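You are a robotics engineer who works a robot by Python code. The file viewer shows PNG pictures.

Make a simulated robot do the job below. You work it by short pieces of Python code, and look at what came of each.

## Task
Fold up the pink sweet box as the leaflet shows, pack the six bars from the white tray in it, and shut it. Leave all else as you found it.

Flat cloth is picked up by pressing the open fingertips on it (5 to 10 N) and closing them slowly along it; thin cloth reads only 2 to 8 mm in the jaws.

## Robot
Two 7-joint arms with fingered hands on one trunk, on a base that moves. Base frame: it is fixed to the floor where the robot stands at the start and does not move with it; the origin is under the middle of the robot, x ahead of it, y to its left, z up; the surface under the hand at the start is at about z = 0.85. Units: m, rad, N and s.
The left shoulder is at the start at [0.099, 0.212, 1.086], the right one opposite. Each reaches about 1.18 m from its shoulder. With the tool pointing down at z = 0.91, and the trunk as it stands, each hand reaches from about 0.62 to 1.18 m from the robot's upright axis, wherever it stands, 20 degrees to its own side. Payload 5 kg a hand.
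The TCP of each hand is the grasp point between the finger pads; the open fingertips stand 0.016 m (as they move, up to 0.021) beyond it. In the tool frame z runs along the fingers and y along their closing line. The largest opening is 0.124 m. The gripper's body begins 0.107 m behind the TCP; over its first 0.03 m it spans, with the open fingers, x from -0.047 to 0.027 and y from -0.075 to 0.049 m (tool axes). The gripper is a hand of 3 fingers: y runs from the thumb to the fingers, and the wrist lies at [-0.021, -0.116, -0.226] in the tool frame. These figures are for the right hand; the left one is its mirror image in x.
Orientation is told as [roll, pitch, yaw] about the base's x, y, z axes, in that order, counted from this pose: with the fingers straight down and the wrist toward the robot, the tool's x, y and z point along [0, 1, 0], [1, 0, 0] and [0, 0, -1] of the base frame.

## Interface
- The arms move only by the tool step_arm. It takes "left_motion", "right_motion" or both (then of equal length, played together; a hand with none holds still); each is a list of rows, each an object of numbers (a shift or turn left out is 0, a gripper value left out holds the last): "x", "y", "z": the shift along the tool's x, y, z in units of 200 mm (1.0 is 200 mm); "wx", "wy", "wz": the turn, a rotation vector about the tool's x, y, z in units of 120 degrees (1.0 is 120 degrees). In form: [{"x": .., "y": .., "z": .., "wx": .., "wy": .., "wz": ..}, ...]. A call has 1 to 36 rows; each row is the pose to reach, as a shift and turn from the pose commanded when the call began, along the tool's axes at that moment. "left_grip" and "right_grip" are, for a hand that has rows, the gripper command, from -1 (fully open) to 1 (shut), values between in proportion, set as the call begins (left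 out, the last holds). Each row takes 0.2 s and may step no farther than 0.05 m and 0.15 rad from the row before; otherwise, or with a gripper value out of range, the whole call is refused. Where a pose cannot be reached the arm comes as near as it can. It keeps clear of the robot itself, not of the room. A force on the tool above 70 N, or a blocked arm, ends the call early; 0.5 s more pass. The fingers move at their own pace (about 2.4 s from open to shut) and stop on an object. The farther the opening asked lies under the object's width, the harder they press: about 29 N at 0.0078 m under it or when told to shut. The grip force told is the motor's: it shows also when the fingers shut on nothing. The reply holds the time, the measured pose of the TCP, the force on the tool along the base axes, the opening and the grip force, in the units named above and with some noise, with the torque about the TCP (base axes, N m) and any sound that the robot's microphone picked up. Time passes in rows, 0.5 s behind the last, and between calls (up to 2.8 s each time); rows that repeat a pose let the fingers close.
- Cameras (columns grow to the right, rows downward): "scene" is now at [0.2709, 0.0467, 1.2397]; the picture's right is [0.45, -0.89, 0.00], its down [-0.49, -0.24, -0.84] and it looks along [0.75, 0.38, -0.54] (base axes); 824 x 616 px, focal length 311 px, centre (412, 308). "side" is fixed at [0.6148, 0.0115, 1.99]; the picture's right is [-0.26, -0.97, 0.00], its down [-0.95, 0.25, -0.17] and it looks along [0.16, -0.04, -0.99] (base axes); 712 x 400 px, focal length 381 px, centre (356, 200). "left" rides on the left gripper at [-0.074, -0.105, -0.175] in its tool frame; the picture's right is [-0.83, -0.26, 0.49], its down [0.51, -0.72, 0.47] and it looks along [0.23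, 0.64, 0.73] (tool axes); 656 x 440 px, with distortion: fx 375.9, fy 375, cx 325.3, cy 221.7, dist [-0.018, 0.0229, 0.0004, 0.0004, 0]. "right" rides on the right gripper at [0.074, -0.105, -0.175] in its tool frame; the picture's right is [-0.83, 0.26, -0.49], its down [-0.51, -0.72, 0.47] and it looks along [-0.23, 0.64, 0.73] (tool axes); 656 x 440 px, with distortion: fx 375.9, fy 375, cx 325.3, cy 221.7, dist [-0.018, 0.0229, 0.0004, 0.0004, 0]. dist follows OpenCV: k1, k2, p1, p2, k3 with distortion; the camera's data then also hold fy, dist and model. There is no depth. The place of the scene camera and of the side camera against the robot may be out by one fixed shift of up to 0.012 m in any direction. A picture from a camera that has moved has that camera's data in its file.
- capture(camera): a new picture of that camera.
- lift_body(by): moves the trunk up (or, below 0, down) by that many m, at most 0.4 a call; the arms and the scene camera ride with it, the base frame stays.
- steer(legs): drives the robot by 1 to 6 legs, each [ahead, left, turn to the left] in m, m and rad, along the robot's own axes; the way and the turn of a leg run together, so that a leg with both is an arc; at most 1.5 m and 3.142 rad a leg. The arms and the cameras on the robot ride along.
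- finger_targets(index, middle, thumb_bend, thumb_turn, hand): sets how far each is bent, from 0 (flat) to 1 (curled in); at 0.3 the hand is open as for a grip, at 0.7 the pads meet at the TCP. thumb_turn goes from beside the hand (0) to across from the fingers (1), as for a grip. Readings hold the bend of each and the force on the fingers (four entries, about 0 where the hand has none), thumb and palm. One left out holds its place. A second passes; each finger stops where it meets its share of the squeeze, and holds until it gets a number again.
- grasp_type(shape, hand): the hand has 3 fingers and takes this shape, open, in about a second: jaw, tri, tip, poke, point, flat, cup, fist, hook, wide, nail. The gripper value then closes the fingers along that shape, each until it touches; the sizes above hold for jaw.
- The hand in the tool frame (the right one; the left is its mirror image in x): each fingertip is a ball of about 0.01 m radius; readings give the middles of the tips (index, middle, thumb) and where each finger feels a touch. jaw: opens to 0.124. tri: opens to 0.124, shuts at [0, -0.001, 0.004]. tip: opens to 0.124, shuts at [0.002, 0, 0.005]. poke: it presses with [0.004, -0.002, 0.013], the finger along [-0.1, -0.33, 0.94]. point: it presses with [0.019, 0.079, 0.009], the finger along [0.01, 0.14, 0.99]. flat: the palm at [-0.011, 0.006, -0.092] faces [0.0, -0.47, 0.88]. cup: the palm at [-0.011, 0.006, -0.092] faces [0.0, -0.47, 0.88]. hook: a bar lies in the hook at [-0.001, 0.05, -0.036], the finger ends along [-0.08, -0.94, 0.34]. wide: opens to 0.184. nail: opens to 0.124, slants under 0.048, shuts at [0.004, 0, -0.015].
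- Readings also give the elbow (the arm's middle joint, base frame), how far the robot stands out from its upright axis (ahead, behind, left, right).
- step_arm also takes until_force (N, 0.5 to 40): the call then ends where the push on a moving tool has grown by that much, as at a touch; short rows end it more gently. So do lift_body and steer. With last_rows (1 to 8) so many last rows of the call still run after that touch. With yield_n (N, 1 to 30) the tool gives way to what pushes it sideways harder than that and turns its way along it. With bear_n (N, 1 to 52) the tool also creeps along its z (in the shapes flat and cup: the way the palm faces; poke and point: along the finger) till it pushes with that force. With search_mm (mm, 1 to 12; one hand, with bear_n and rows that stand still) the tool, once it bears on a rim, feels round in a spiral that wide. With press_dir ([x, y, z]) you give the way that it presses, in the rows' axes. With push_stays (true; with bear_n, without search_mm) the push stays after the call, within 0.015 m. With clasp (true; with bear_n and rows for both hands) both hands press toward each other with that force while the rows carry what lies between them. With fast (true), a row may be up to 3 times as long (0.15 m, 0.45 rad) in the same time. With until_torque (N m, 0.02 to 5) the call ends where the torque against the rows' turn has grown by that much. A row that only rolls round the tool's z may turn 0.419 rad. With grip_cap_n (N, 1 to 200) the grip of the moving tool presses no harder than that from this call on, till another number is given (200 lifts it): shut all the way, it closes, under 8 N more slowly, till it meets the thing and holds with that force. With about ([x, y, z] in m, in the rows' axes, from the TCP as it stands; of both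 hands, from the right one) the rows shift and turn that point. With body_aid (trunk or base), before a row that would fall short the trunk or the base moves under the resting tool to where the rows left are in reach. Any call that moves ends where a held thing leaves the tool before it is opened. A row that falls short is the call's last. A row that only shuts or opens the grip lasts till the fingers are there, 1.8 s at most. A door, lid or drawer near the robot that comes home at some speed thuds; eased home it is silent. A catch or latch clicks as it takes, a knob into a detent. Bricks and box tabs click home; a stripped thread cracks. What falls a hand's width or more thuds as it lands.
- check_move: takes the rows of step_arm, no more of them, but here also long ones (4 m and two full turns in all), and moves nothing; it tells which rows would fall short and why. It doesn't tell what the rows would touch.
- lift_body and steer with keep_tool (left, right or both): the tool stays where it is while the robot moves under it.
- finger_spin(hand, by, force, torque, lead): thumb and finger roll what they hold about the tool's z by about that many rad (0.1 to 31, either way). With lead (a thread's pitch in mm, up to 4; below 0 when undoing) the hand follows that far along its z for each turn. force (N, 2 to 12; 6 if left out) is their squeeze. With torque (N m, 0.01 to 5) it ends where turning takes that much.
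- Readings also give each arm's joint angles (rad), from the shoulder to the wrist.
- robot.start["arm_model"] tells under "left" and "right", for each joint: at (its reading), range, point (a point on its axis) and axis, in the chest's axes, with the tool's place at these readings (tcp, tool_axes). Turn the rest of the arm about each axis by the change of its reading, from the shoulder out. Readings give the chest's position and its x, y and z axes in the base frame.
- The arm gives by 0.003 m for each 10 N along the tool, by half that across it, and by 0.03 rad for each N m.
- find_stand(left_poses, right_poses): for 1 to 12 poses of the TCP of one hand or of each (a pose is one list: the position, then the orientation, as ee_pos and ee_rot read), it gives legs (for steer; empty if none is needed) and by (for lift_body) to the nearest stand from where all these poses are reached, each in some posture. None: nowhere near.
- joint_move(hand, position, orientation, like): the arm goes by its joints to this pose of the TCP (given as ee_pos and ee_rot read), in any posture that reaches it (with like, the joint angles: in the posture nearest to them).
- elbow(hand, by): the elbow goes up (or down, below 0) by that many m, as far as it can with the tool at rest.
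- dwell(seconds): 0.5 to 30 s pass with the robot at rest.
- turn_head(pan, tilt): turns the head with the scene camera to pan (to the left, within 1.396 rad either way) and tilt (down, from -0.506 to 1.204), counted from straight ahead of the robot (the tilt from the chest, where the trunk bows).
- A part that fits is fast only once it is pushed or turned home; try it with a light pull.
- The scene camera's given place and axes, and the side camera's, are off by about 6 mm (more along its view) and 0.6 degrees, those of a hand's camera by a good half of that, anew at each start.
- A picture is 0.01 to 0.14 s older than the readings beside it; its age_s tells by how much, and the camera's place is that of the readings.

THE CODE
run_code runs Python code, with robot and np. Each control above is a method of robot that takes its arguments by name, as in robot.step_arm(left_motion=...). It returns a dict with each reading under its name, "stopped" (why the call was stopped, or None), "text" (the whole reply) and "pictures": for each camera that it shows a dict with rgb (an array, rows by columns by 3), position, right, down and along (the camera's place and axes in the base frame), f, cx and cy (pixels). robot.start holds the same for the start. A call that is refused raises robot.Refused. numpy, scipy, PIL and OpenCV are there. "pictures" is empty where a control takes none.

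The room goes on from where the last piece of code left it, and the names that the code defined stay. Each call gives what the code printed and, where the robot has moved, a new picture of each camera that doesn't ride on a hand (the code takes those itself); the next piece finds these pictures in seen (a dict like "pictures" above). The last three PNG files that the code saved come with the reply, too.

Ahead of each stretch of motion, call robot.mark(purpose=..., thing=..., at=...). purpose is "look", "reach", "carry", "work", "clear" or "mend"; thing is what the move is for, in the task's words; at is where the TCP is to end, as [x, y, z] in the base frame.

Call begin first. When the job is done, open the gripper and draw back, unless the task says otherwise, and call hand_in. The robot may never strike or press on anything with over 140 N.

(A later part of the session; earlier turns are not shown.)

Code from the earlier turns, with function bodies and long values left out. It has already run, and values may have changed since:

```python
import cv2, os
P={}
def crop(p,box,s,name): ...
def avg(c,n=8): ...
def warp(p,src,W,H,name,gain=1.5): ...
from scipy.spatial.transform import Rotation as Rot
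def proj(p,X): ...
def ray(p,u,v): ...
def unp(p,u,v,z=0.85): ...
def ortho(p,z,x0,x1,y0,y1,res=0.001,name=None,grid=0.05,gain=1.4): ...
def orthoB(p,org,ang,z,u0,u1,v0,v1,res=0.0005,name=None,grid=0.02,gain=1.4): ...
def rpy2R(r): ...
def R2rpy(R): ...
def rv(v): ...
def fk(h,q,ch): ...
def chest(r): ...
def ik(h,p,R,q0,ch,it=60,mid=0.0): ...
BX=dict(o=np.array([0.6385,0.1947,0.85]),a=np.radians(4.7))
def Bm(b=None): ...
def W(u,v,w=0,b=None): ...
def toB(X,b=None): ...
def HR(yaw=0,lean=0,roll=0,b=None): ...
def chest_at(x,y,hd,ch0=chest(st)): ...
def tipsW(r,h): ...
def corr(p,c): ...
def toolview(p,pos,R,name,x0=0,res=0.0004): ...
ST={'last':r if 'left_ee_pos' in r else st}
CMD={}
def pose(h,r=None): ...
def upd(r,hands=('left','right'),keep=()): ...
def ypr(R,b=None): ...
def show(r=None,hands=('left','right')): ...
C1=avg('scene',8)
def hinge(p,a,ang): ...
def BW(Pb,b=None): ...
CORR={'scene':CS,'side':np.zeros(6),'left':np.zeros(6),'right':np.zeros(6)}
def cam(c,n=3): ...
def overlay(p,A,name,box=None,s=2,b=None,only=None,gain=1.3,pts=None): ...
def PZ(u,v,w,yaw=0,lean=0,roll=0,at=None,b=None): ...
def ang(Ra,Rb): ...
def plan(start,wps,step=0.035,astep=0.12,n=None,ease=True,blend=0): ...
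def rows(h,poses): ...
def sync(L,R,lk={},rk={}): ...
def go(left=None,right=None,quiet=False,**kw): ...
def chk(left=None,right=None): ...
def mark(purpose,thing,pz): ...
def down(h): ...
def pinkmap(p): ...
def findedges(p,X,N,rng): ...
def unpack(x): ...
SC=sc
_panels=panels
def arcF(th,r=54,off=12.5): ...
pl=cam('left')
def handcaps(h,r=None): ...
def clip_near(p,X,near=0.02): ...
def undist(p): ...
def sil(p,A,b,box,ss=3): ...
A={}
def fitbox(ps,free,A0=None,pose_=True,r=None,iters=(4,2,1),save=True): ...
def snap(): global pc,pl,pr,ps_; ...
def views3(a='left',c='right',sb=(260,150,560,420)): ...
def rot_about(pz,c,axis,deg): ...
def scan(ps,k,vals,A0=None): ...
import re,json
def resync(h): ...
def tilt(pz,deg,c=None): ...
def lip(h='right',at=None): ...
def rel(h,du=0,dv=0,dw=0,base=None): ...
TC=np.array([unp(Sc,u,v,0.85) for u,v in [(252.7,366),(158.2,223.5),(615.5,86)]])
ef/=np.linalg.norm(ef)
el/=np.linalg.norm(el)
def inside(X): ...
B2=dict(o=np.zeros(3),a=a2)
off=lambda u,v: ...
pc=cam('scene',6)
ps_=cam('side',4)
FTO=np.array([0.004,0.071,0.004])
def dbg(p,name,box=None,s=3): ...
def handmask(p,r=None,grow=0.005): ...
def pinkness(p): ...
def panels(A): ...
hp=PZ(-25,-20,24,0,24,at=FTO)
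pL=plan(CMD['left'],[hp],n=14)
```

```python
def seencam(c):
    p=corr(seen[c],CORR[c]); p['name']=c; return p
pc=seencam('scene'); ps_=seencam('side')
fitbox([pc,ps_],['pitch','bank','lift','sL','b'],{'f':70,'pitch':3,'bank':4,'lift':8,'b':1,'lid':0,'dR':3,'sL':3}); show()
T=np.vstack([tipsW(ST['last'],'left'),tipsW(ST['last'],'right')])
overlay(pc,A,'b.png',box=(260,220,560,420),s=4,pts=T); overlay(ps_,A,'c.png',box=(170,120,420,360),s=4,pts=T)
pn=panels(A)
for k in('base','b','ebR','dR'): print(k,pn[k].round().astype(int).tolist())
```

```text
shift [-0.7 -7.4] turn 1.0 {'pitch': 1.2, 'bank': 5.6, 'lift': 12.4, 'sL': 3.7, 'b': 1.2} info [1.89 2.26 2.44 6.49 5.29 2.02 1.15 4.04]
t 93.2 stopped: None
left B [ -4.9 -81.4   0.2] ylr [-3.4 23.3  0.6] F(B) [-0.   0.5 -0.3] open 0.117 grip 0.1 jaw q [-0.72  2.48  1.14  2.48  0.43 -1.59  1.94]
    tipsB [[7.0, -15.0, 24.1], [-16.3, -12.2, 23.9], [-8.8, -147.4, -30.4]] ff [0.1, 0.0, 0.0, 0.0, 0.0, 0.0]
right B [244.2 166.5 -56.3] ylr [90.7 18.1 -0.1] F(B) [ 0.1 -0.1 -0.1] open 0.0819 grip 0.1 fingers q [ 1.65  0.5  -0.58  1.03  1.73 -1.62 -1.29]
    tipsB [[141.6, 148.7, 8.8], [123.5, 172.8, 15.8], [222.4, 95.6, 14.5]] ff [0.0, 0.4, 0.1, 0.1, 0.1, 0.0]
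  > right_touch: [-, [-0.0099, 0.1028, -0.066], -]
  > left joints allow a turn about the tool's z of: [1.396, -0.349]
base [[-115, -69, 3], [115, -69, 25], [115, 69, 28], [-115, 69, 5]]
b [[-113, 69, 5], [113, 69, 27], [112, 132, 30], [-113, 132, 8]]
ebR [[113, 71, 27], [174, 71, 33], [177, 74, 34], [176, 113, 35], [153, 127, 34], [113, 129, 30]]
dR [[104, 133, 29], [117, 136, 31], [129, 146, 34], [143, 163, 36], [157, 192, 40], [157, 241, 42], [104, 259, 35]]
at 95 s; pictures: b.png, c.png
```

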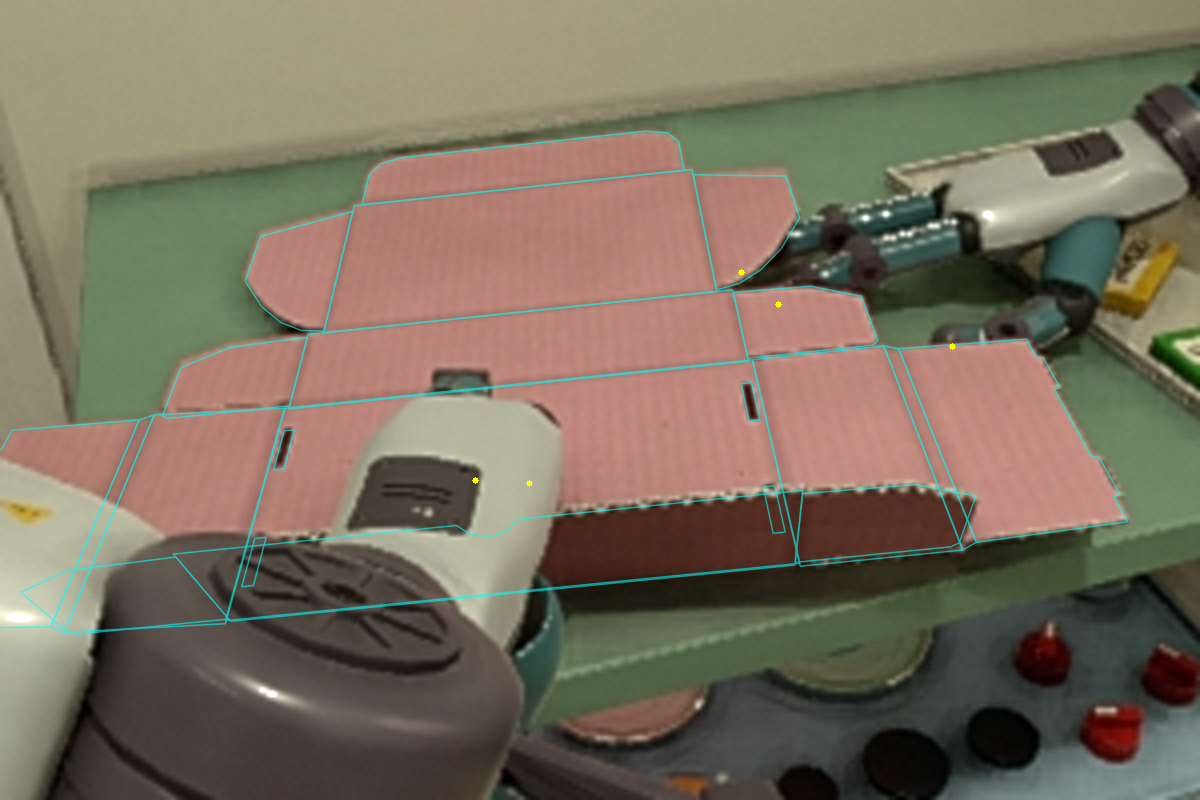

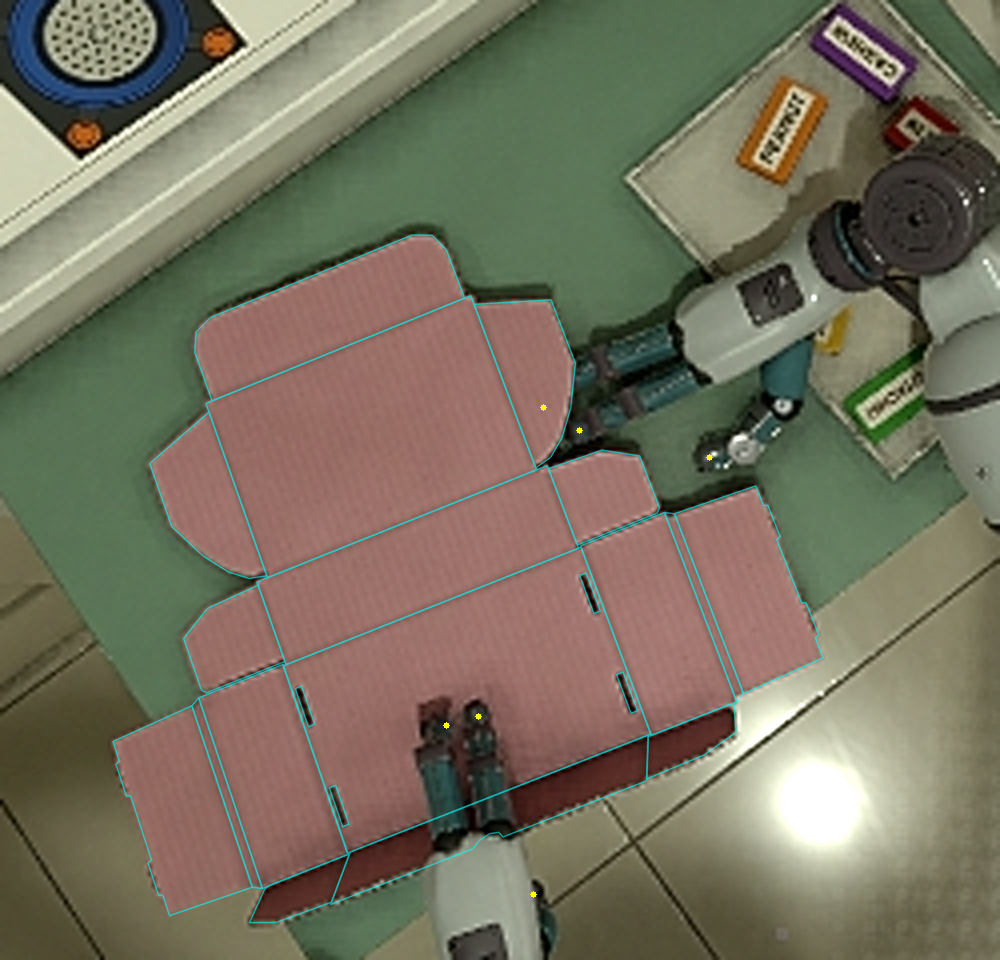

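```python
mark('work','base of the pink sweet box',rel('left',0,0,-14))
CMD['left']=pose('left')
r=go(left=[rel('left',0,0,-3*k) for k in range(1,6)])
r=go(left=[CMD['left']]*5,bear_n=28,press_dir=down('left'),push_stays=True); show(hands=['right'])
V=snap(); fitbox([pc,ps_],['b','lid','dR'],{'f':71,'b':16,'lid':2,'dR':8}); views3(c='side'); show()
```

```text
t 96.8 stopped: None
left B [ -4.3 -80.6 -14.2] ylr [-3.4 23.3  0.5] F(B) [0.5 0.  0.2] open 0.117 grip 0.1 jaw q [-0.74  2.49  1.12  2.47  0.39 -1.59  1.96]
    tipsB [[7.6, -14.2, 9.7], [-15.6, -11.4, 9.5], [-8.2, -146.6, -44.8]] ff [0.0, 0.0, 0.0, 0.1, 0.1, 0.0]
  > left joints allow a turn about the tool's z of: [1.396, -0.349]
t 98.5 stopped: None
left B [ -4.2 -81.  -22.6] ylr [-3.  26.5  0.3] F(B) [-2.7 -2.7 22.5] open 0.1175 grip 0.0 jaw q [-0.78  2.51  1.08  2.47  0.3  -1.64  1.99]
    tipsB [[6.3, -15.2, 5.5], [-17.1, -11.3, 8.1], [-7.4, -145.2, -56.8]] ff [8.6, 13.6, 0.0, 0.0, 0.0, 0.1]
  > left_touch: [[-0.0079, 0.0682, 0.01], [0.0143, 0.0771, 0.0142], -]
  > left joints allow a turn about the tool's z of: [1.396, -0.349]
t 98.5 stopped: None
right B [244.1 164.9 -53.6] ylr [90.7 18.2 -0.2] F(B) [ 0.2 -0.1 -0.3] open 0.0814 grip 0.1 fingers q [ 1.65  0.5  -0.58  1.03  1.73 -1.62 -1.29]
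    tipsB [[141.7, 147.0, 11.7], [127.8, 179.1, 10.9], [222.8, 96.7, 16.0]] ff [0.0, 0.1, 0.0, 0.0, 0.0, 0.1]
  > left_touch: [[-0.0079, 0.0682, 0.01], [0.0143, 0.0771, 0.0142], -]
  > left joints allow a turn about the tool's z of: [1.396, -0.349]
shift [-16.7   5.2] turn 5.55 {'b': 0.7, 'lid': -1.2, 'dR': 8.0} info [1.83 2.02 2.25 3.98 2.99 0.28]
t 98.5 stopped: None
left B [  4.2 -87.  -22.6] ylr [-8.5 26.5  0.3] F(B) [-3.  -2.4 22.5] open 0.1175 grip 0.0 jaw q [-0.78  2.51  1.08  2.47  0.3  -1.64  1.99]
    tipsB [[21.0, -22.5, 5.5], [-1.9, -16.4, 8.1], [-5.3, -150.6, -56.8]] ff [8.6, 13.6, 0.0, 0.0, 0.0, 0.1]
right B [275.  133.8 -53.6] ylr [85.2 18.2 -0.2] F(B) [ 0.2 -0.1 -0.3] open 0.0814 grip 0.1 fingers q [ 1.65  0.5  -0.58  1.03  1.73 -1.62 -1.29]
    tipsB [[171.4, 125.9, 11.7], [160.7, 159.1, 10.9], [247.3, 67.9, 16.0]] ff [0.0, 0.1, 0.0, 0.0, 0.0, 0.1]
  > left_touch: [[-0.0079, 0.0682, 0.01], [0.0143, 0.0771, 0.0142], -]
  > left joints allow a turn about the tool's z of: [1.396, -0.349]
at 101 s; pictures: scene, side, a.png, c.png, b.png
```

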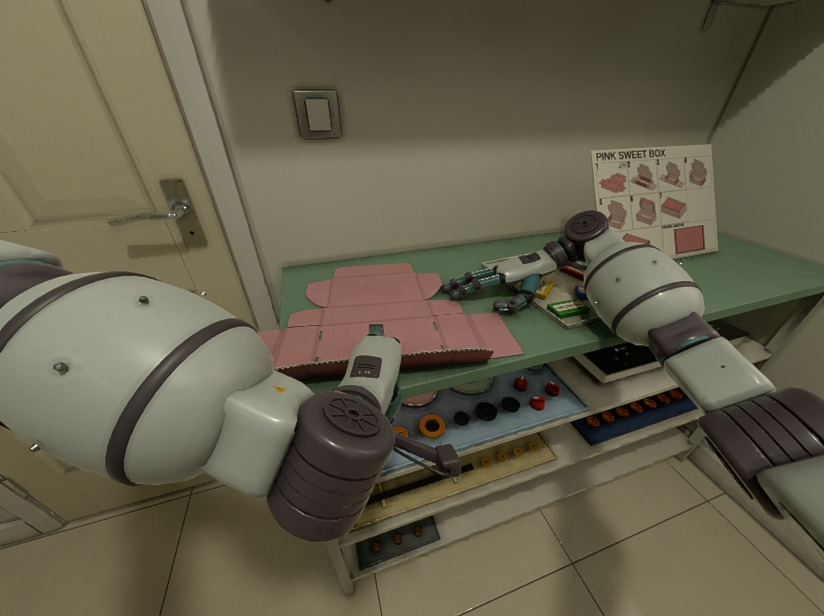

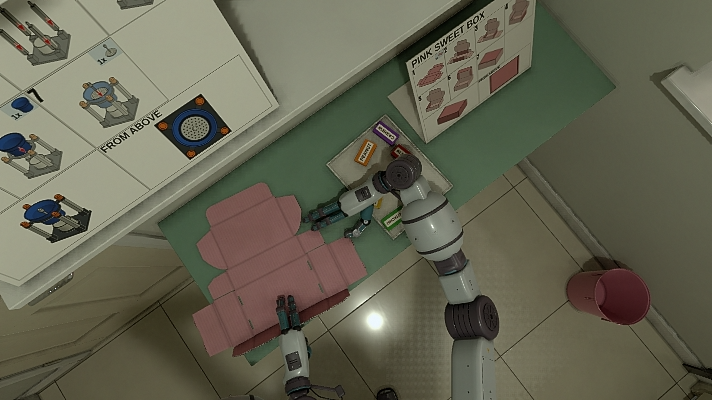

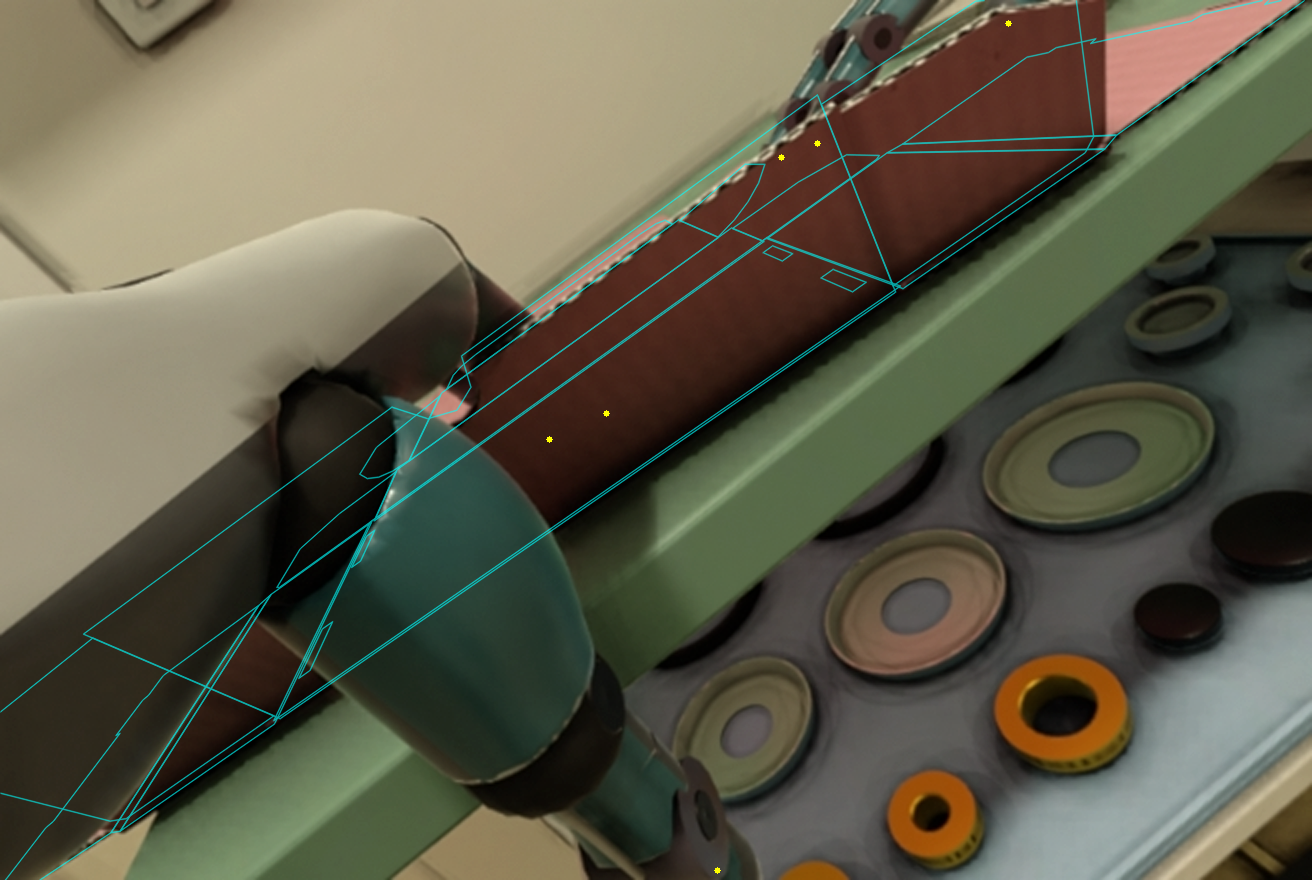

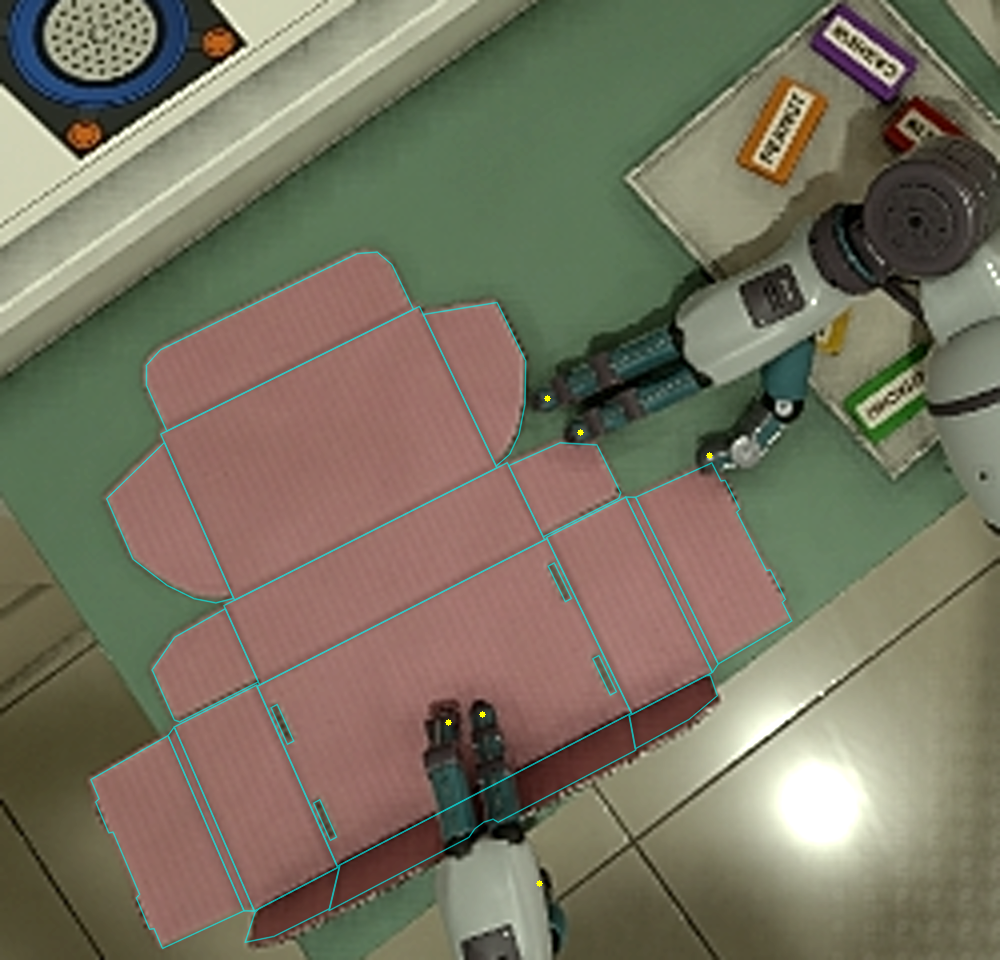

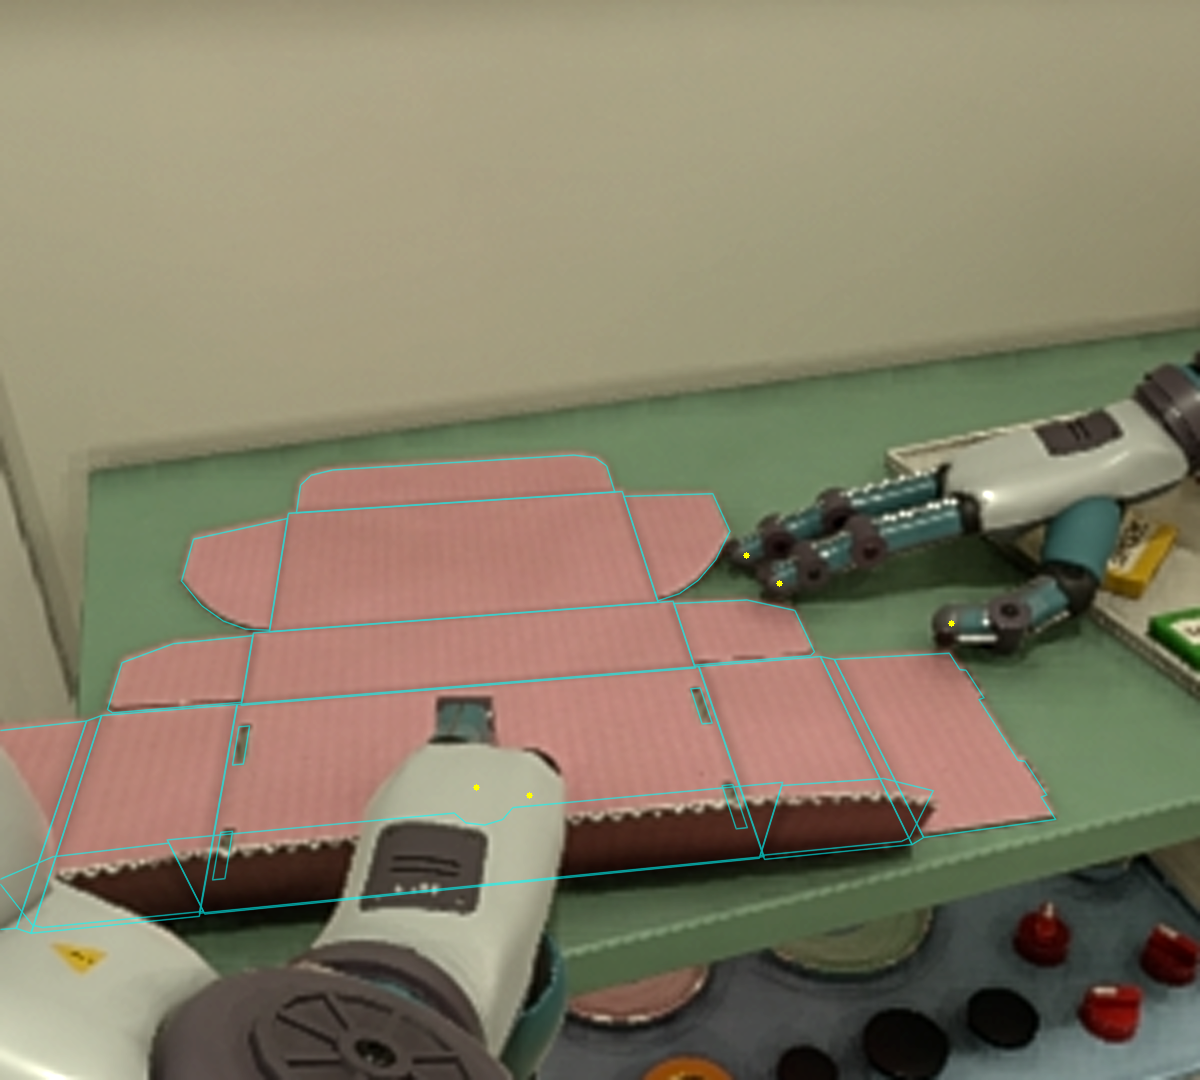

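```python
fitbox([pc,ps_],['f'],{'f':66,'dR':4}); print(np.degrees(BX['a']),BX['o'])
PTS=dict(FR=(115,-69),FL=(-115,-69),BL=(-115,69),Rflap=(246,-64),Lflap=(-246,-64),dustL1=(-159,192),dustL2=(-159,241),tuckL=(-95,324),hold=(10,-20))
print({k:inside(W(*v)).round().tolist() for k,v in PTS.items()})
def tri(obs):
    Aa=np.zeros((3,3)); bb=np.zeros(3)
    for p,u,v in obs:
        d=ray(p,u,v); M=np.eye(3)-np.outer(d,d); Aa+=M; bb+=M@p['position']
    return np.linalg.solve(Aa,bb)
c0=corr(P['scene'],CORR['scene']); c1=corr(C1,CORR['scene'])
for a_,b_ in [((266,207),(182,207)),((221,212),(108,221))]:
    X=tri([(c0,*a_),(c1,*b_)]); print('handle',X,inside(X).round())
dL=inside(W(-159,216))[1]+38
B3=dict(o=BX['o']-np.r_[ef,0]*dL/1000,a=BX['a']); print('drag',dL,{k:inside(W(*v,b=B3)).round().tolist() for k,v in PTS.items()})
ch=chest(ST['last']); q=np.array(ST['last']['left_joint angles'])
ITL=np.array([-0.0154,0.112,-0.0232])
def arcB(al,d=135,off=13):
    t=np.radians(al); return 69.1+d*np.cos(t)+off*np.sin(t), 0+d*np.sin(t)-off*np.cos(t)
resync('left')
wl=[(CMD['left'][0]+B3['o']-BX['o']+[0,0,0.01],CMD['left'][1]),PZ(-60,-60,130,-20,20,at=FTO,b=B3),PZ(-200,60,90,-65,25,at=ITL,b=B3),PZ(-195,204,10,-88,32,at=ITL,b=B3),PZ(-128,204,-18,-88,32,at=ITL,b=B3)]+[PZ(-128,*arcB(t),-90,32,at=ITL,b=B3) for t in (45,90,150)]
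for pz in wl:
    q,e,pts=ik('left',*pz,q,ch,it=150); print(round(e,4),q.round(2),toB(pts[3],B3).round(),toB(pts[5],B3).round(),inside(pts[5]).round())
chk(left=wl)
FTR=np.array([-0.004,0.071,0.004]); q=np.array(ST['last']['right_joint angles'])
for yw in (10,20,30):
    pz=PZ(0,-20,11,yw,24,at=FTR,b=B3); q,e,pts=ik('right',*pz,[1.6,0.7,-0.9,2.2,0.7,-1.5,0.8],ch,it=150); print(yw,round(e,4),q.round(2),toB(pts[3],B3).round(),toB(pts[5],B3).round(),'thumb',inside(pz[0]+pz[1]@[0,-0.072,0.002]).round())
```

```text
shift [0.  0.7] turn 0.09 {'f': 66.2} info [1.82 1.97 2.29 0.97]
12.349867364095344 [0.587 0.246 0.854]
{'FR': [25.0, 277.0], 'FL': [63.0, 50.0], 'BL': [199.0, 74.0], 'Rflap': [8.0, 406.0], 'Lflap': [90.0, -78.0], 'dustL1': [328.0, 52.0], 'dustL2': [376.0, 60.0], 'tuckL': [447.0, 137.0], 'hold': [91.0, 182.0]}
handle [0.8   0.701 1.028] [ 480. -165.]
handle [0.827 0.924 0.983] [ 589. -361.]
drag 93.786291129875 {'FR': [24.0, 183.0], 'FL': [63.0, -44.0], 'BL': [199.0, -20.0], 'Rflap': [7.0, 313.0], 'Lflap': [90.0, -172.0], 'dustL1': [327.0, -42.0], 'dustL2': [376.0, -34.0], 'tuckL': [447.0, 44.0], 'hold': [90.0, 88.0]}
left commanded minus measured (B, mm) [  0.2  -0.1 -17.2]
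0.0713 [-0.73  2.25  0.96  2.48  0.16 -1.53  1.93] [-455. -207.  281.] [ -47. -240.  110.] [-117.   -7.]
0.1368 [-0.22  1.71  1.01  2.48  0.82 -1.11  1.26] [-599. -423.  283.] [-208. -215.  298.] [ -66. -161.]
0.0 [-0.3   1.63  0.78  1.77  2.61 -0.78 -1.28] [-610. -448.  245.] [-480.  -30.  177.] [ 162. -397.]
0.0244 [-1.12  2.28  1.53  0.68  2.83 -1.5  -1.79] [-438. -196.  170.] [-496.  235.   85.] [ 426. -367.]
0.0426 [-1.12  2.29  1.51  0.82  2.83 -1.35 -1.78] [-435. -194.  169.] [-428.  239.   74.] [ 419. -299.]
0.0 [-1.04  2.17  1.51  1.03  2.83 -1.34 -1.64] [-477. -225.  202.] [-428.  210.  137.] [ 391. -304.]
0.0 [-0.96  1.95  1.5   1.41  2.79 -1.21 -1.53] [-546. -306.  225.] [-428.  119.  186.] [ 300. -320.]
0.0 [-1.04  1.72  1.46  1.76  2.78 -1.06 -1.6 ] [-596. -405.  218.] [-428.   -5.  130.] [ 179. -341.]
8 rows: left hand would fall short: row 1, 2, 3 (row 1: joint 4 at its end (1 is at the shoulder); short by 0.058 m and 0.0 rad; another posture of the arm reaches the last pose; with body_aid the robot looks for a place from which the rows are in reach)
left fingertips at the last pose, as now bent (base frame): [[0.49, 0.47, 0.891], [0.515, 0.474, 0.89], [0.469, 0.593, 0.816]]
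10 0.0 [ 1.52  0.37 -1.21  2.36  0.07 -1.71  1.1 ] [ 463. -286.  -46.] [  63. -277.  145.] thumb [-40.  74.]
20 0.0 [ 1.49  0.47 -1.13  2.38  0.2  -1.5   0.97] [ 504. -312.  -45.] [ 107. -262.  145.] thumb [-38.  97.]
30 0.0 [ 1.46  0.55 -1.06  2.36  0.37 -1.29  0.81] [ 539. -335.  -40.] [ 147. -240.  145.] thumb [-33. 119.]
at 103 s; pictures: scene, side
```

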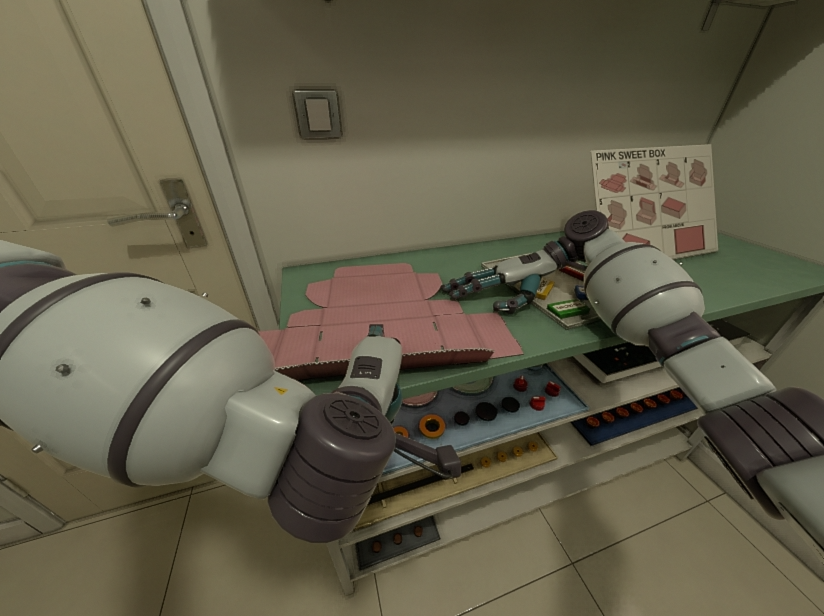

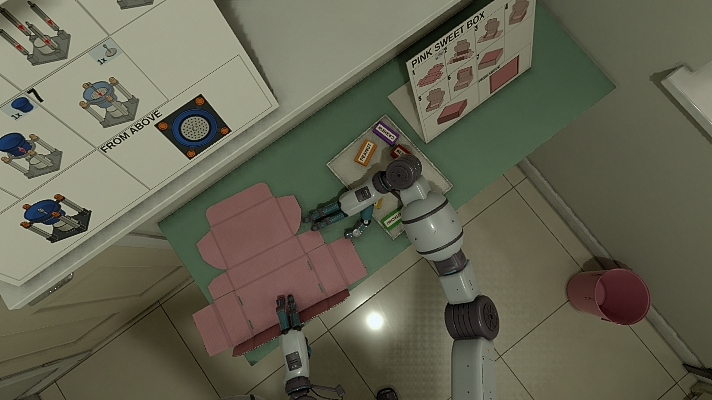

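```python
def resync(h,quiet=False):
    out=[]
    for row in ({},{'wz':0.75},{'wx':0.75}):
        r=robot.check_move(**{h+'_motion':[row]}); out.append(np.array(json.loads(re.search(r'\[\[.*\]\]',r['text']).group(0))))
    t=np.array(ST['last'][h+'_fingertips']); Lc=np.vstack([t,t@rv([0,0,np.pi/2]).T,t@rv([np.pi/2,0,0]).T]); T=np.vstack(out)
    R=Rot.align_vectors(T-T.mean(0),Lc-Lc.mean(0))[0].as_matrix(); p=T.mean(0)-R@Lc.mean(0); CMD[h]=(p,R)
    if not quiet: print(h,'cmd',toB(p).round(1),ypr(R).round(1),'meas',toB(pose(h)[0]).round(1),ypr(pose(h)[1]).round(1),'res',np.abs(Lc@R.T+p-T).max().round(4))
resync('left'); resync('right')
for u_,v_ in [(182,207),(108,221)]:
    d=ray(c1,u_,v_); 
    for dist in (0.45,0.50):
        t=(dist+TC[0,:2]@el-c1['position'][:2]@el)/(d[:2]@el); X=c1['position']+t*d; print('handle',X,inside(X).round())
B3=dict(o=BX['o']+np.r_[-ef*0.102+el*0.020,0],a=BX['a']); print({k:inside(W(*v,b=B3)).round().tolist() for k,v in PTS.items()})
f0=toB(CMD['left'][0]+CMD['left'][1]@FTO); y0=ypr(CMD['left'][1]); print(f0,y0)
wl=[PZ(f0[0],f0[1],1,y0[0],y0[1]-4,y0[2],at=FTO),PZ(f0[0],f0[1]+1,1,y0[0],11,y0[2],at=FTO,b=B3)]
wr=[rel('right',0,0,60),PZ(150,10,150,50,15,b=BX)]
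pL=plan(CMD['left'],wl,step=0.011,astep=0.04); pR=plan(CMD['right'],wr,n=len(pL),blend=2); chk(left=pL,right=pR)
```

```text
left cmd [  3.6 -88.2 -38.5] [-9.2 23.6  0.4] meas [  4.  -87.7 -22.6] [-8.6 26.5  0.3] res 0.0022
right cmd [274.8 133.7 -55.1] [85.3 17.9  0. ] meas [275.2 132.7 -53.6] [85.1 18.2 -0.2] res 0.002
handle [0.776 0.68  1.036] [ 450. -155.]
handle [0.816 0.714 1.024] [ 500. -172.]
handle [0.725 0.806 1.02 ] [ 450. -291.]
handle [0.762 0.848 1.007] [ 500. -316.]
{'FR': [44.0, 175.0], 'FL': [83.0, -52.0], 'BL': [219.0, -28.0], 'Rflap': [27.0, 305.0], 'Lflap': [110.0, -180.0], 'dustL1': [347.0, -50.0], 'dustL2': [396.0, -42.0], 'tuckL': [467.0, 36.0], 'hold': [110.0, 80.0]}
[ 10.318 -21.776 -13.748] [-9.19  23.575  0.418]
14 rows: every row is in reach
left fingertips at the last pose, as now bent (base frame): [[0.551, 0.321, 0.856], [0.551, 0.346, 0.855], [0.407, 0.321, 0.83]]
right fingertips at the last pose, as now bent (base frame): [[0.665, 0.202, 1.063], [0.698, 0.2, 1.062], [0.579, 0.156, 1.073]]
at 103 s; pictures: scene, side
```

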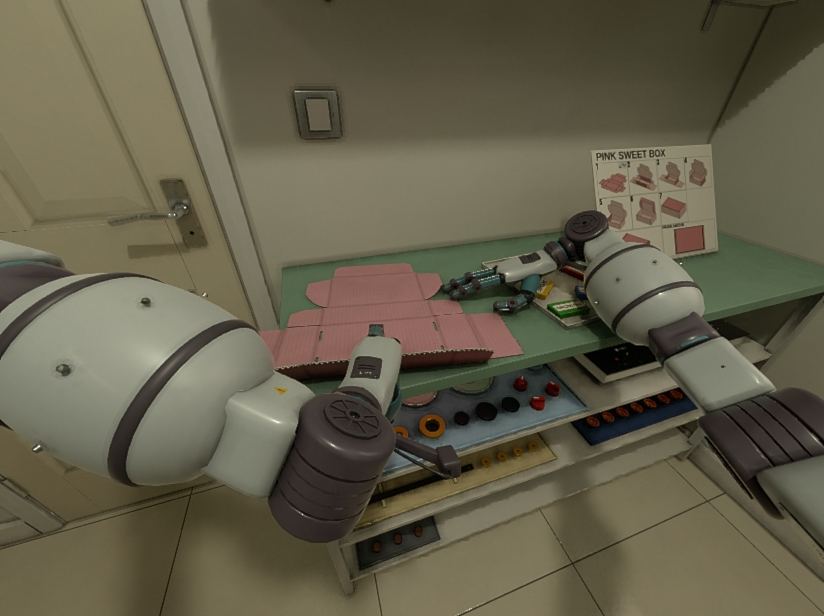

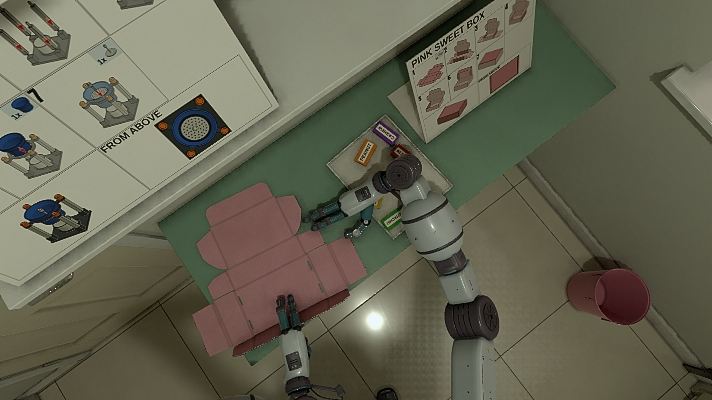

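```python
mark('mend','pink sweet box',wl[-1])
r=go(left=pL,right=pR)
BX.update(B3); V=snap(); fitbox([pc,ps_],['f']); views3(c='side',sb=(180,200,520,440)); show()
print({k:inside(W(*v)).round().tolist() for k,v in PTS.items()})
```

```text
t 106.5 stopped: None
left B [-99.2 -86.5  -1. ] ylr [-9.4 12.6  0.7] F(B) [4.6 0.5 9.6] open 0.1175 grip 0.1 jaw q [-0.62  2.17  1.1   2.51  0.62 -1.34  1.71]
    tipsB [[-78.7, -19.6, 10.3], [-103.0, -14.0, 10.9], [-110.6, -156.2, -18.7]] ff [0.1, 9.7, 0.1, 0.1, 0.0, 0.1]
right B [150.7   9.7 150.4] ylr [49.9 15.2  0. ] F(B) [ 0.3 -0.3  0.3] open 0.0818 grip 0.2 fingers q [ 1.65  0.7  -0.57  1.94  1.38 -1.36 -0.05]
    tipsB [[59.1, 65.3, 210.2], [69.5, 98.5, 208.6], [86.1, -27.1, 218.9]] ff [0.0, 0.1, 0.0, 0.1, 0.0, 0.0]
  > left_touch: [-, [0.0107, 0.076, 0.0147], -]
  > left joints allow a turn about the tool's z of: [1.047, -1.396]
  > right joints allow a turn about the tool's z of: [2.793, -2.967]
shift [4.6 3.9] turn -1.24 {'f': 65.6} info [1.81 1.9  2.33 1.02]
t 106.5 stopped: None
left B [  2.1 -92.4  -1. ] ylr [-8.1 12.6  0.7] F(B) [4.6 0.6 9.6] open 0.1175 grip 0.1 jaw q [-0.62  2.17  1.1   2.51  0.62 -1.34  1.71]
    tipsB [[21.1, -25.1, 10.3], [-3.3, -20.0, 10.9], [-7.9, -162.4, -18.7]] ff [0.1, 9.7, 0.1, 0.1, 0.0, 0.1]
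right B [249.9   9.1 150.4] ylr [51.2 15.2 -0. ] F(B) [ 0.4 -0.3  0.3] open 0.0818 grip 0.2 fingers q [ 1.65  0.7  -0.57  1.94  1.38 -1.36 -0.05]
    tipsB [[157.0, 62.7, 210.2], [166.8, 96.2, 208.6], [186.0, -29.1, 218.9]] ff [0.0, 0.1, 0.0, 0.1, 0.0, 0.0]
  > left_touch: [-, [0.0107, 0.076, 0.0147], -]
  > left joints allow a turn about the tool's z of: [1.047, -1.396]
  > right joints allow a turn about the tool's z of: [2.793, -2.967]
{'FR': [45.0, 178.0], 'FL': [88.0, -48.0], 'BL': [224.0, -21.0], 'Rflap': [25.0, 307.0], 'Lflap': [118.0, -175.0], 'dustL1': [353.0, -40.0], 'dustL2': [401.0, -31.0], 'tuckL': [471.0, 48.0], 'hold': [113.0, 84.0]}
at 109 s; pictures: scene, side, a.png, c.png, b.png
```

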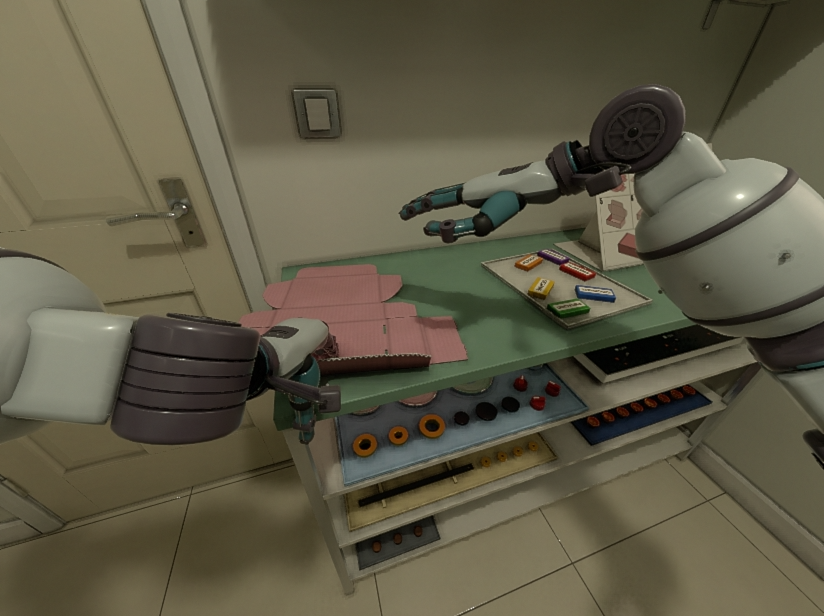

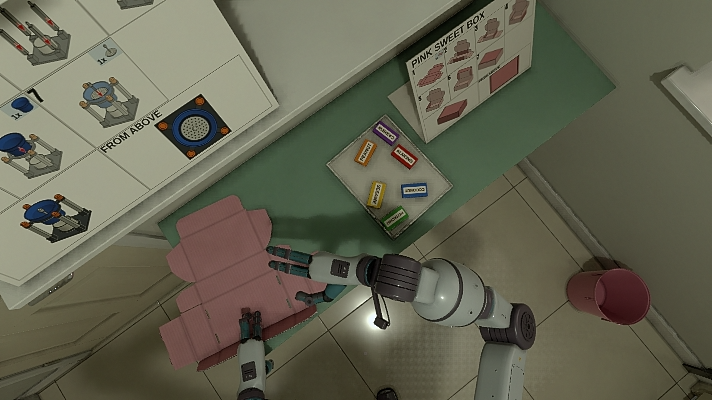

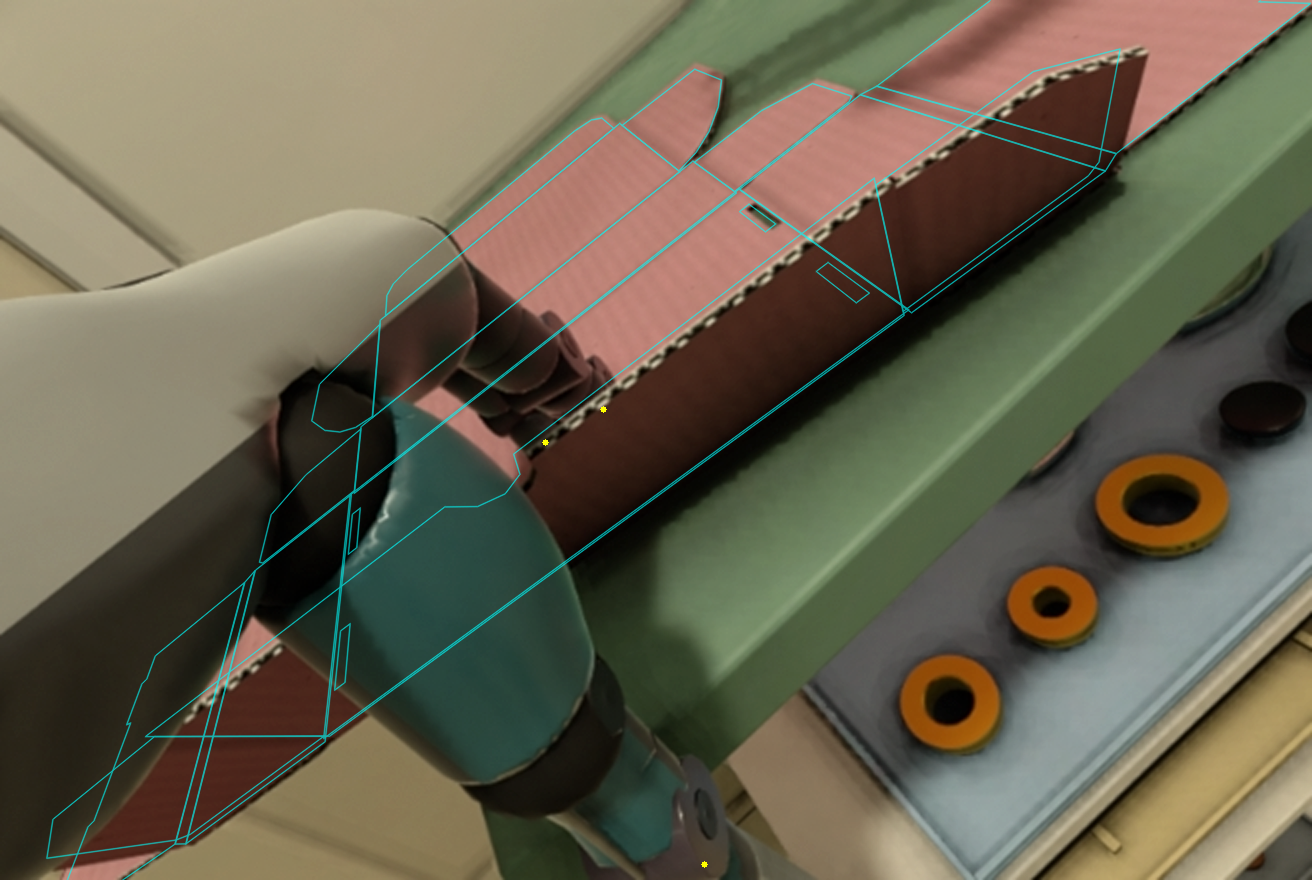

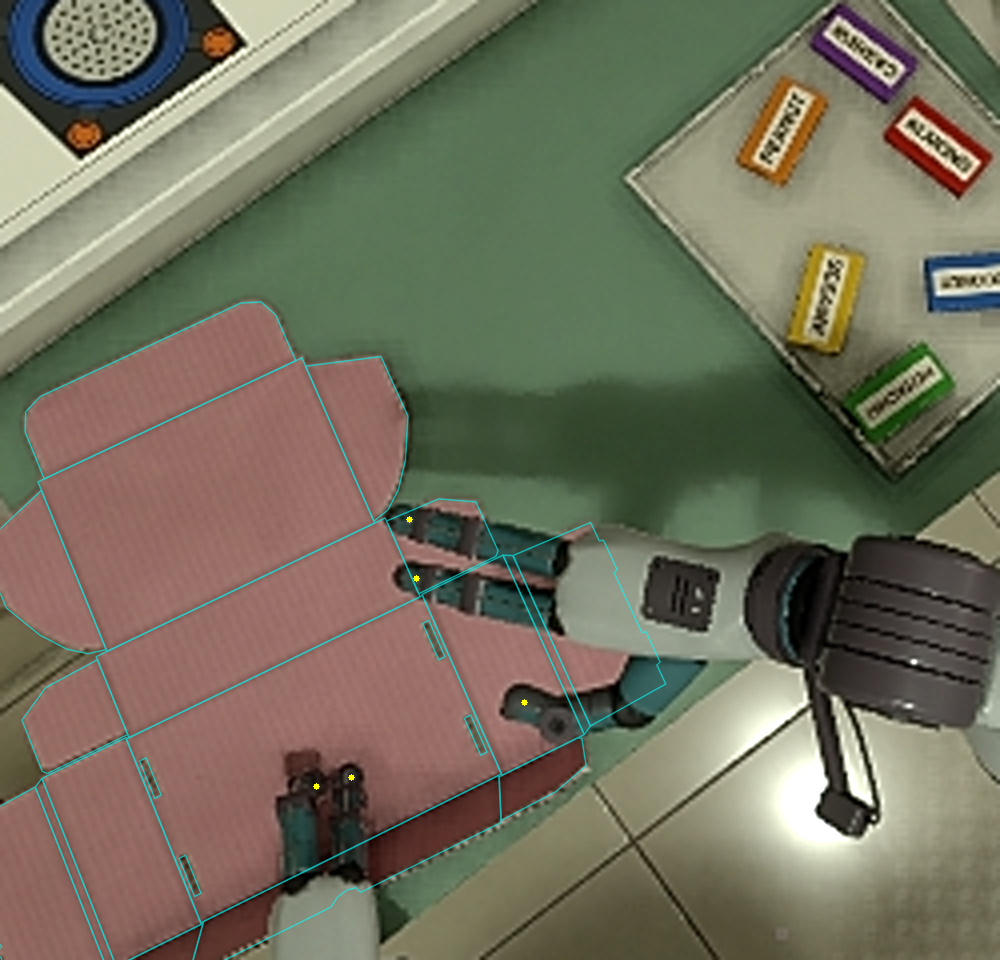

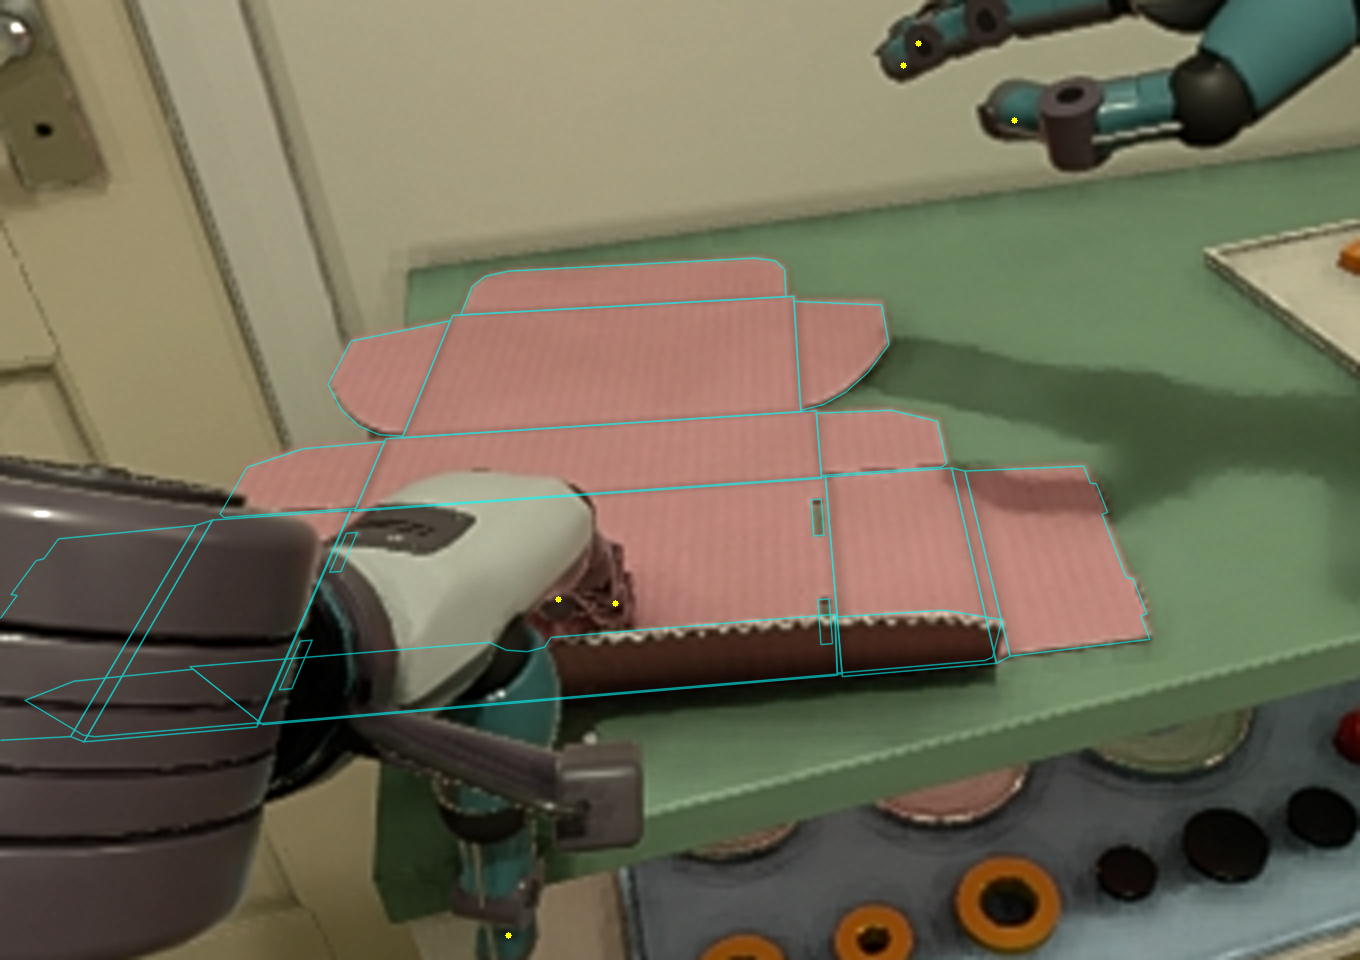

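```python
mark('reach','base of the pink sweet box',PZ(0,-32,11,20,24,at=FTR))
r=robot.grasp_type(shape='jaw',hand='right'); ST['last']=r
wl=[PZ(5,-15,95,-10,2,at=FTO),PZ(-120,70,135,-35,5,at=FTO),PZ(-240,160,90,-65,22,at=FTO)]
wr=[PZ(110,10,150,35,15,at=FTR),PZ(25,-32,95,22,20,at=FTR),PZ(0,-32,45,20,23,at=FTR),PZ(0,-32,15,20,23,at=FTR)]
pL=plan(CMD['left'],wl,blend=2,step=0.03); pR=[CMD['right']]*4+plan(CMD['right'],wr,blend=1,n=len(pL)); chk(left=pL,right=pR)
for k in range(0,len(pL),2): print(k,toB(pL[k][0]).round(),toB(pR[k][0]).round())
print('thumb',inside(wr[-1][0]+wr[-1][1]@[0,-0.072,0.002]).round())
```

```text
22 rows: every row is in reach
left fingertips at the last pose, as now bent (base frame): [[0.669, 0.606, 0.928], [0.69, 0.62, 0.927], [0.595, 0.719, 0.878]]
right fingertips at the last pose, as now bent (base frame): [[0.535, 0.348, 0.869], [0.548, 0.328, 0.869], [0.423, 0.279, 0.815]]
0 [  1. -91.  14.] [249.   9. 150.]
2 [ -3. -87.  60.] [249.   9. 150.]
4 [-26. -72.  98.] [241.   5. 149.]
6 [-72. -43. 113.] [212. -12. 145.]
8 [-121.  -13.  124.] [176. -32. 140.]
10 [-168.   20.  124.] [141. -52. 131.]
12 [-212.   55.  108.] [108. -68. 112.]
14 [-254.   90.   88.] [ 75. -83.  92.]
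16 [-288.  119.   72.] [ 46. -95.  68.]
thumb [-28.  89.]
at 110 s; pictures: scene, side
```

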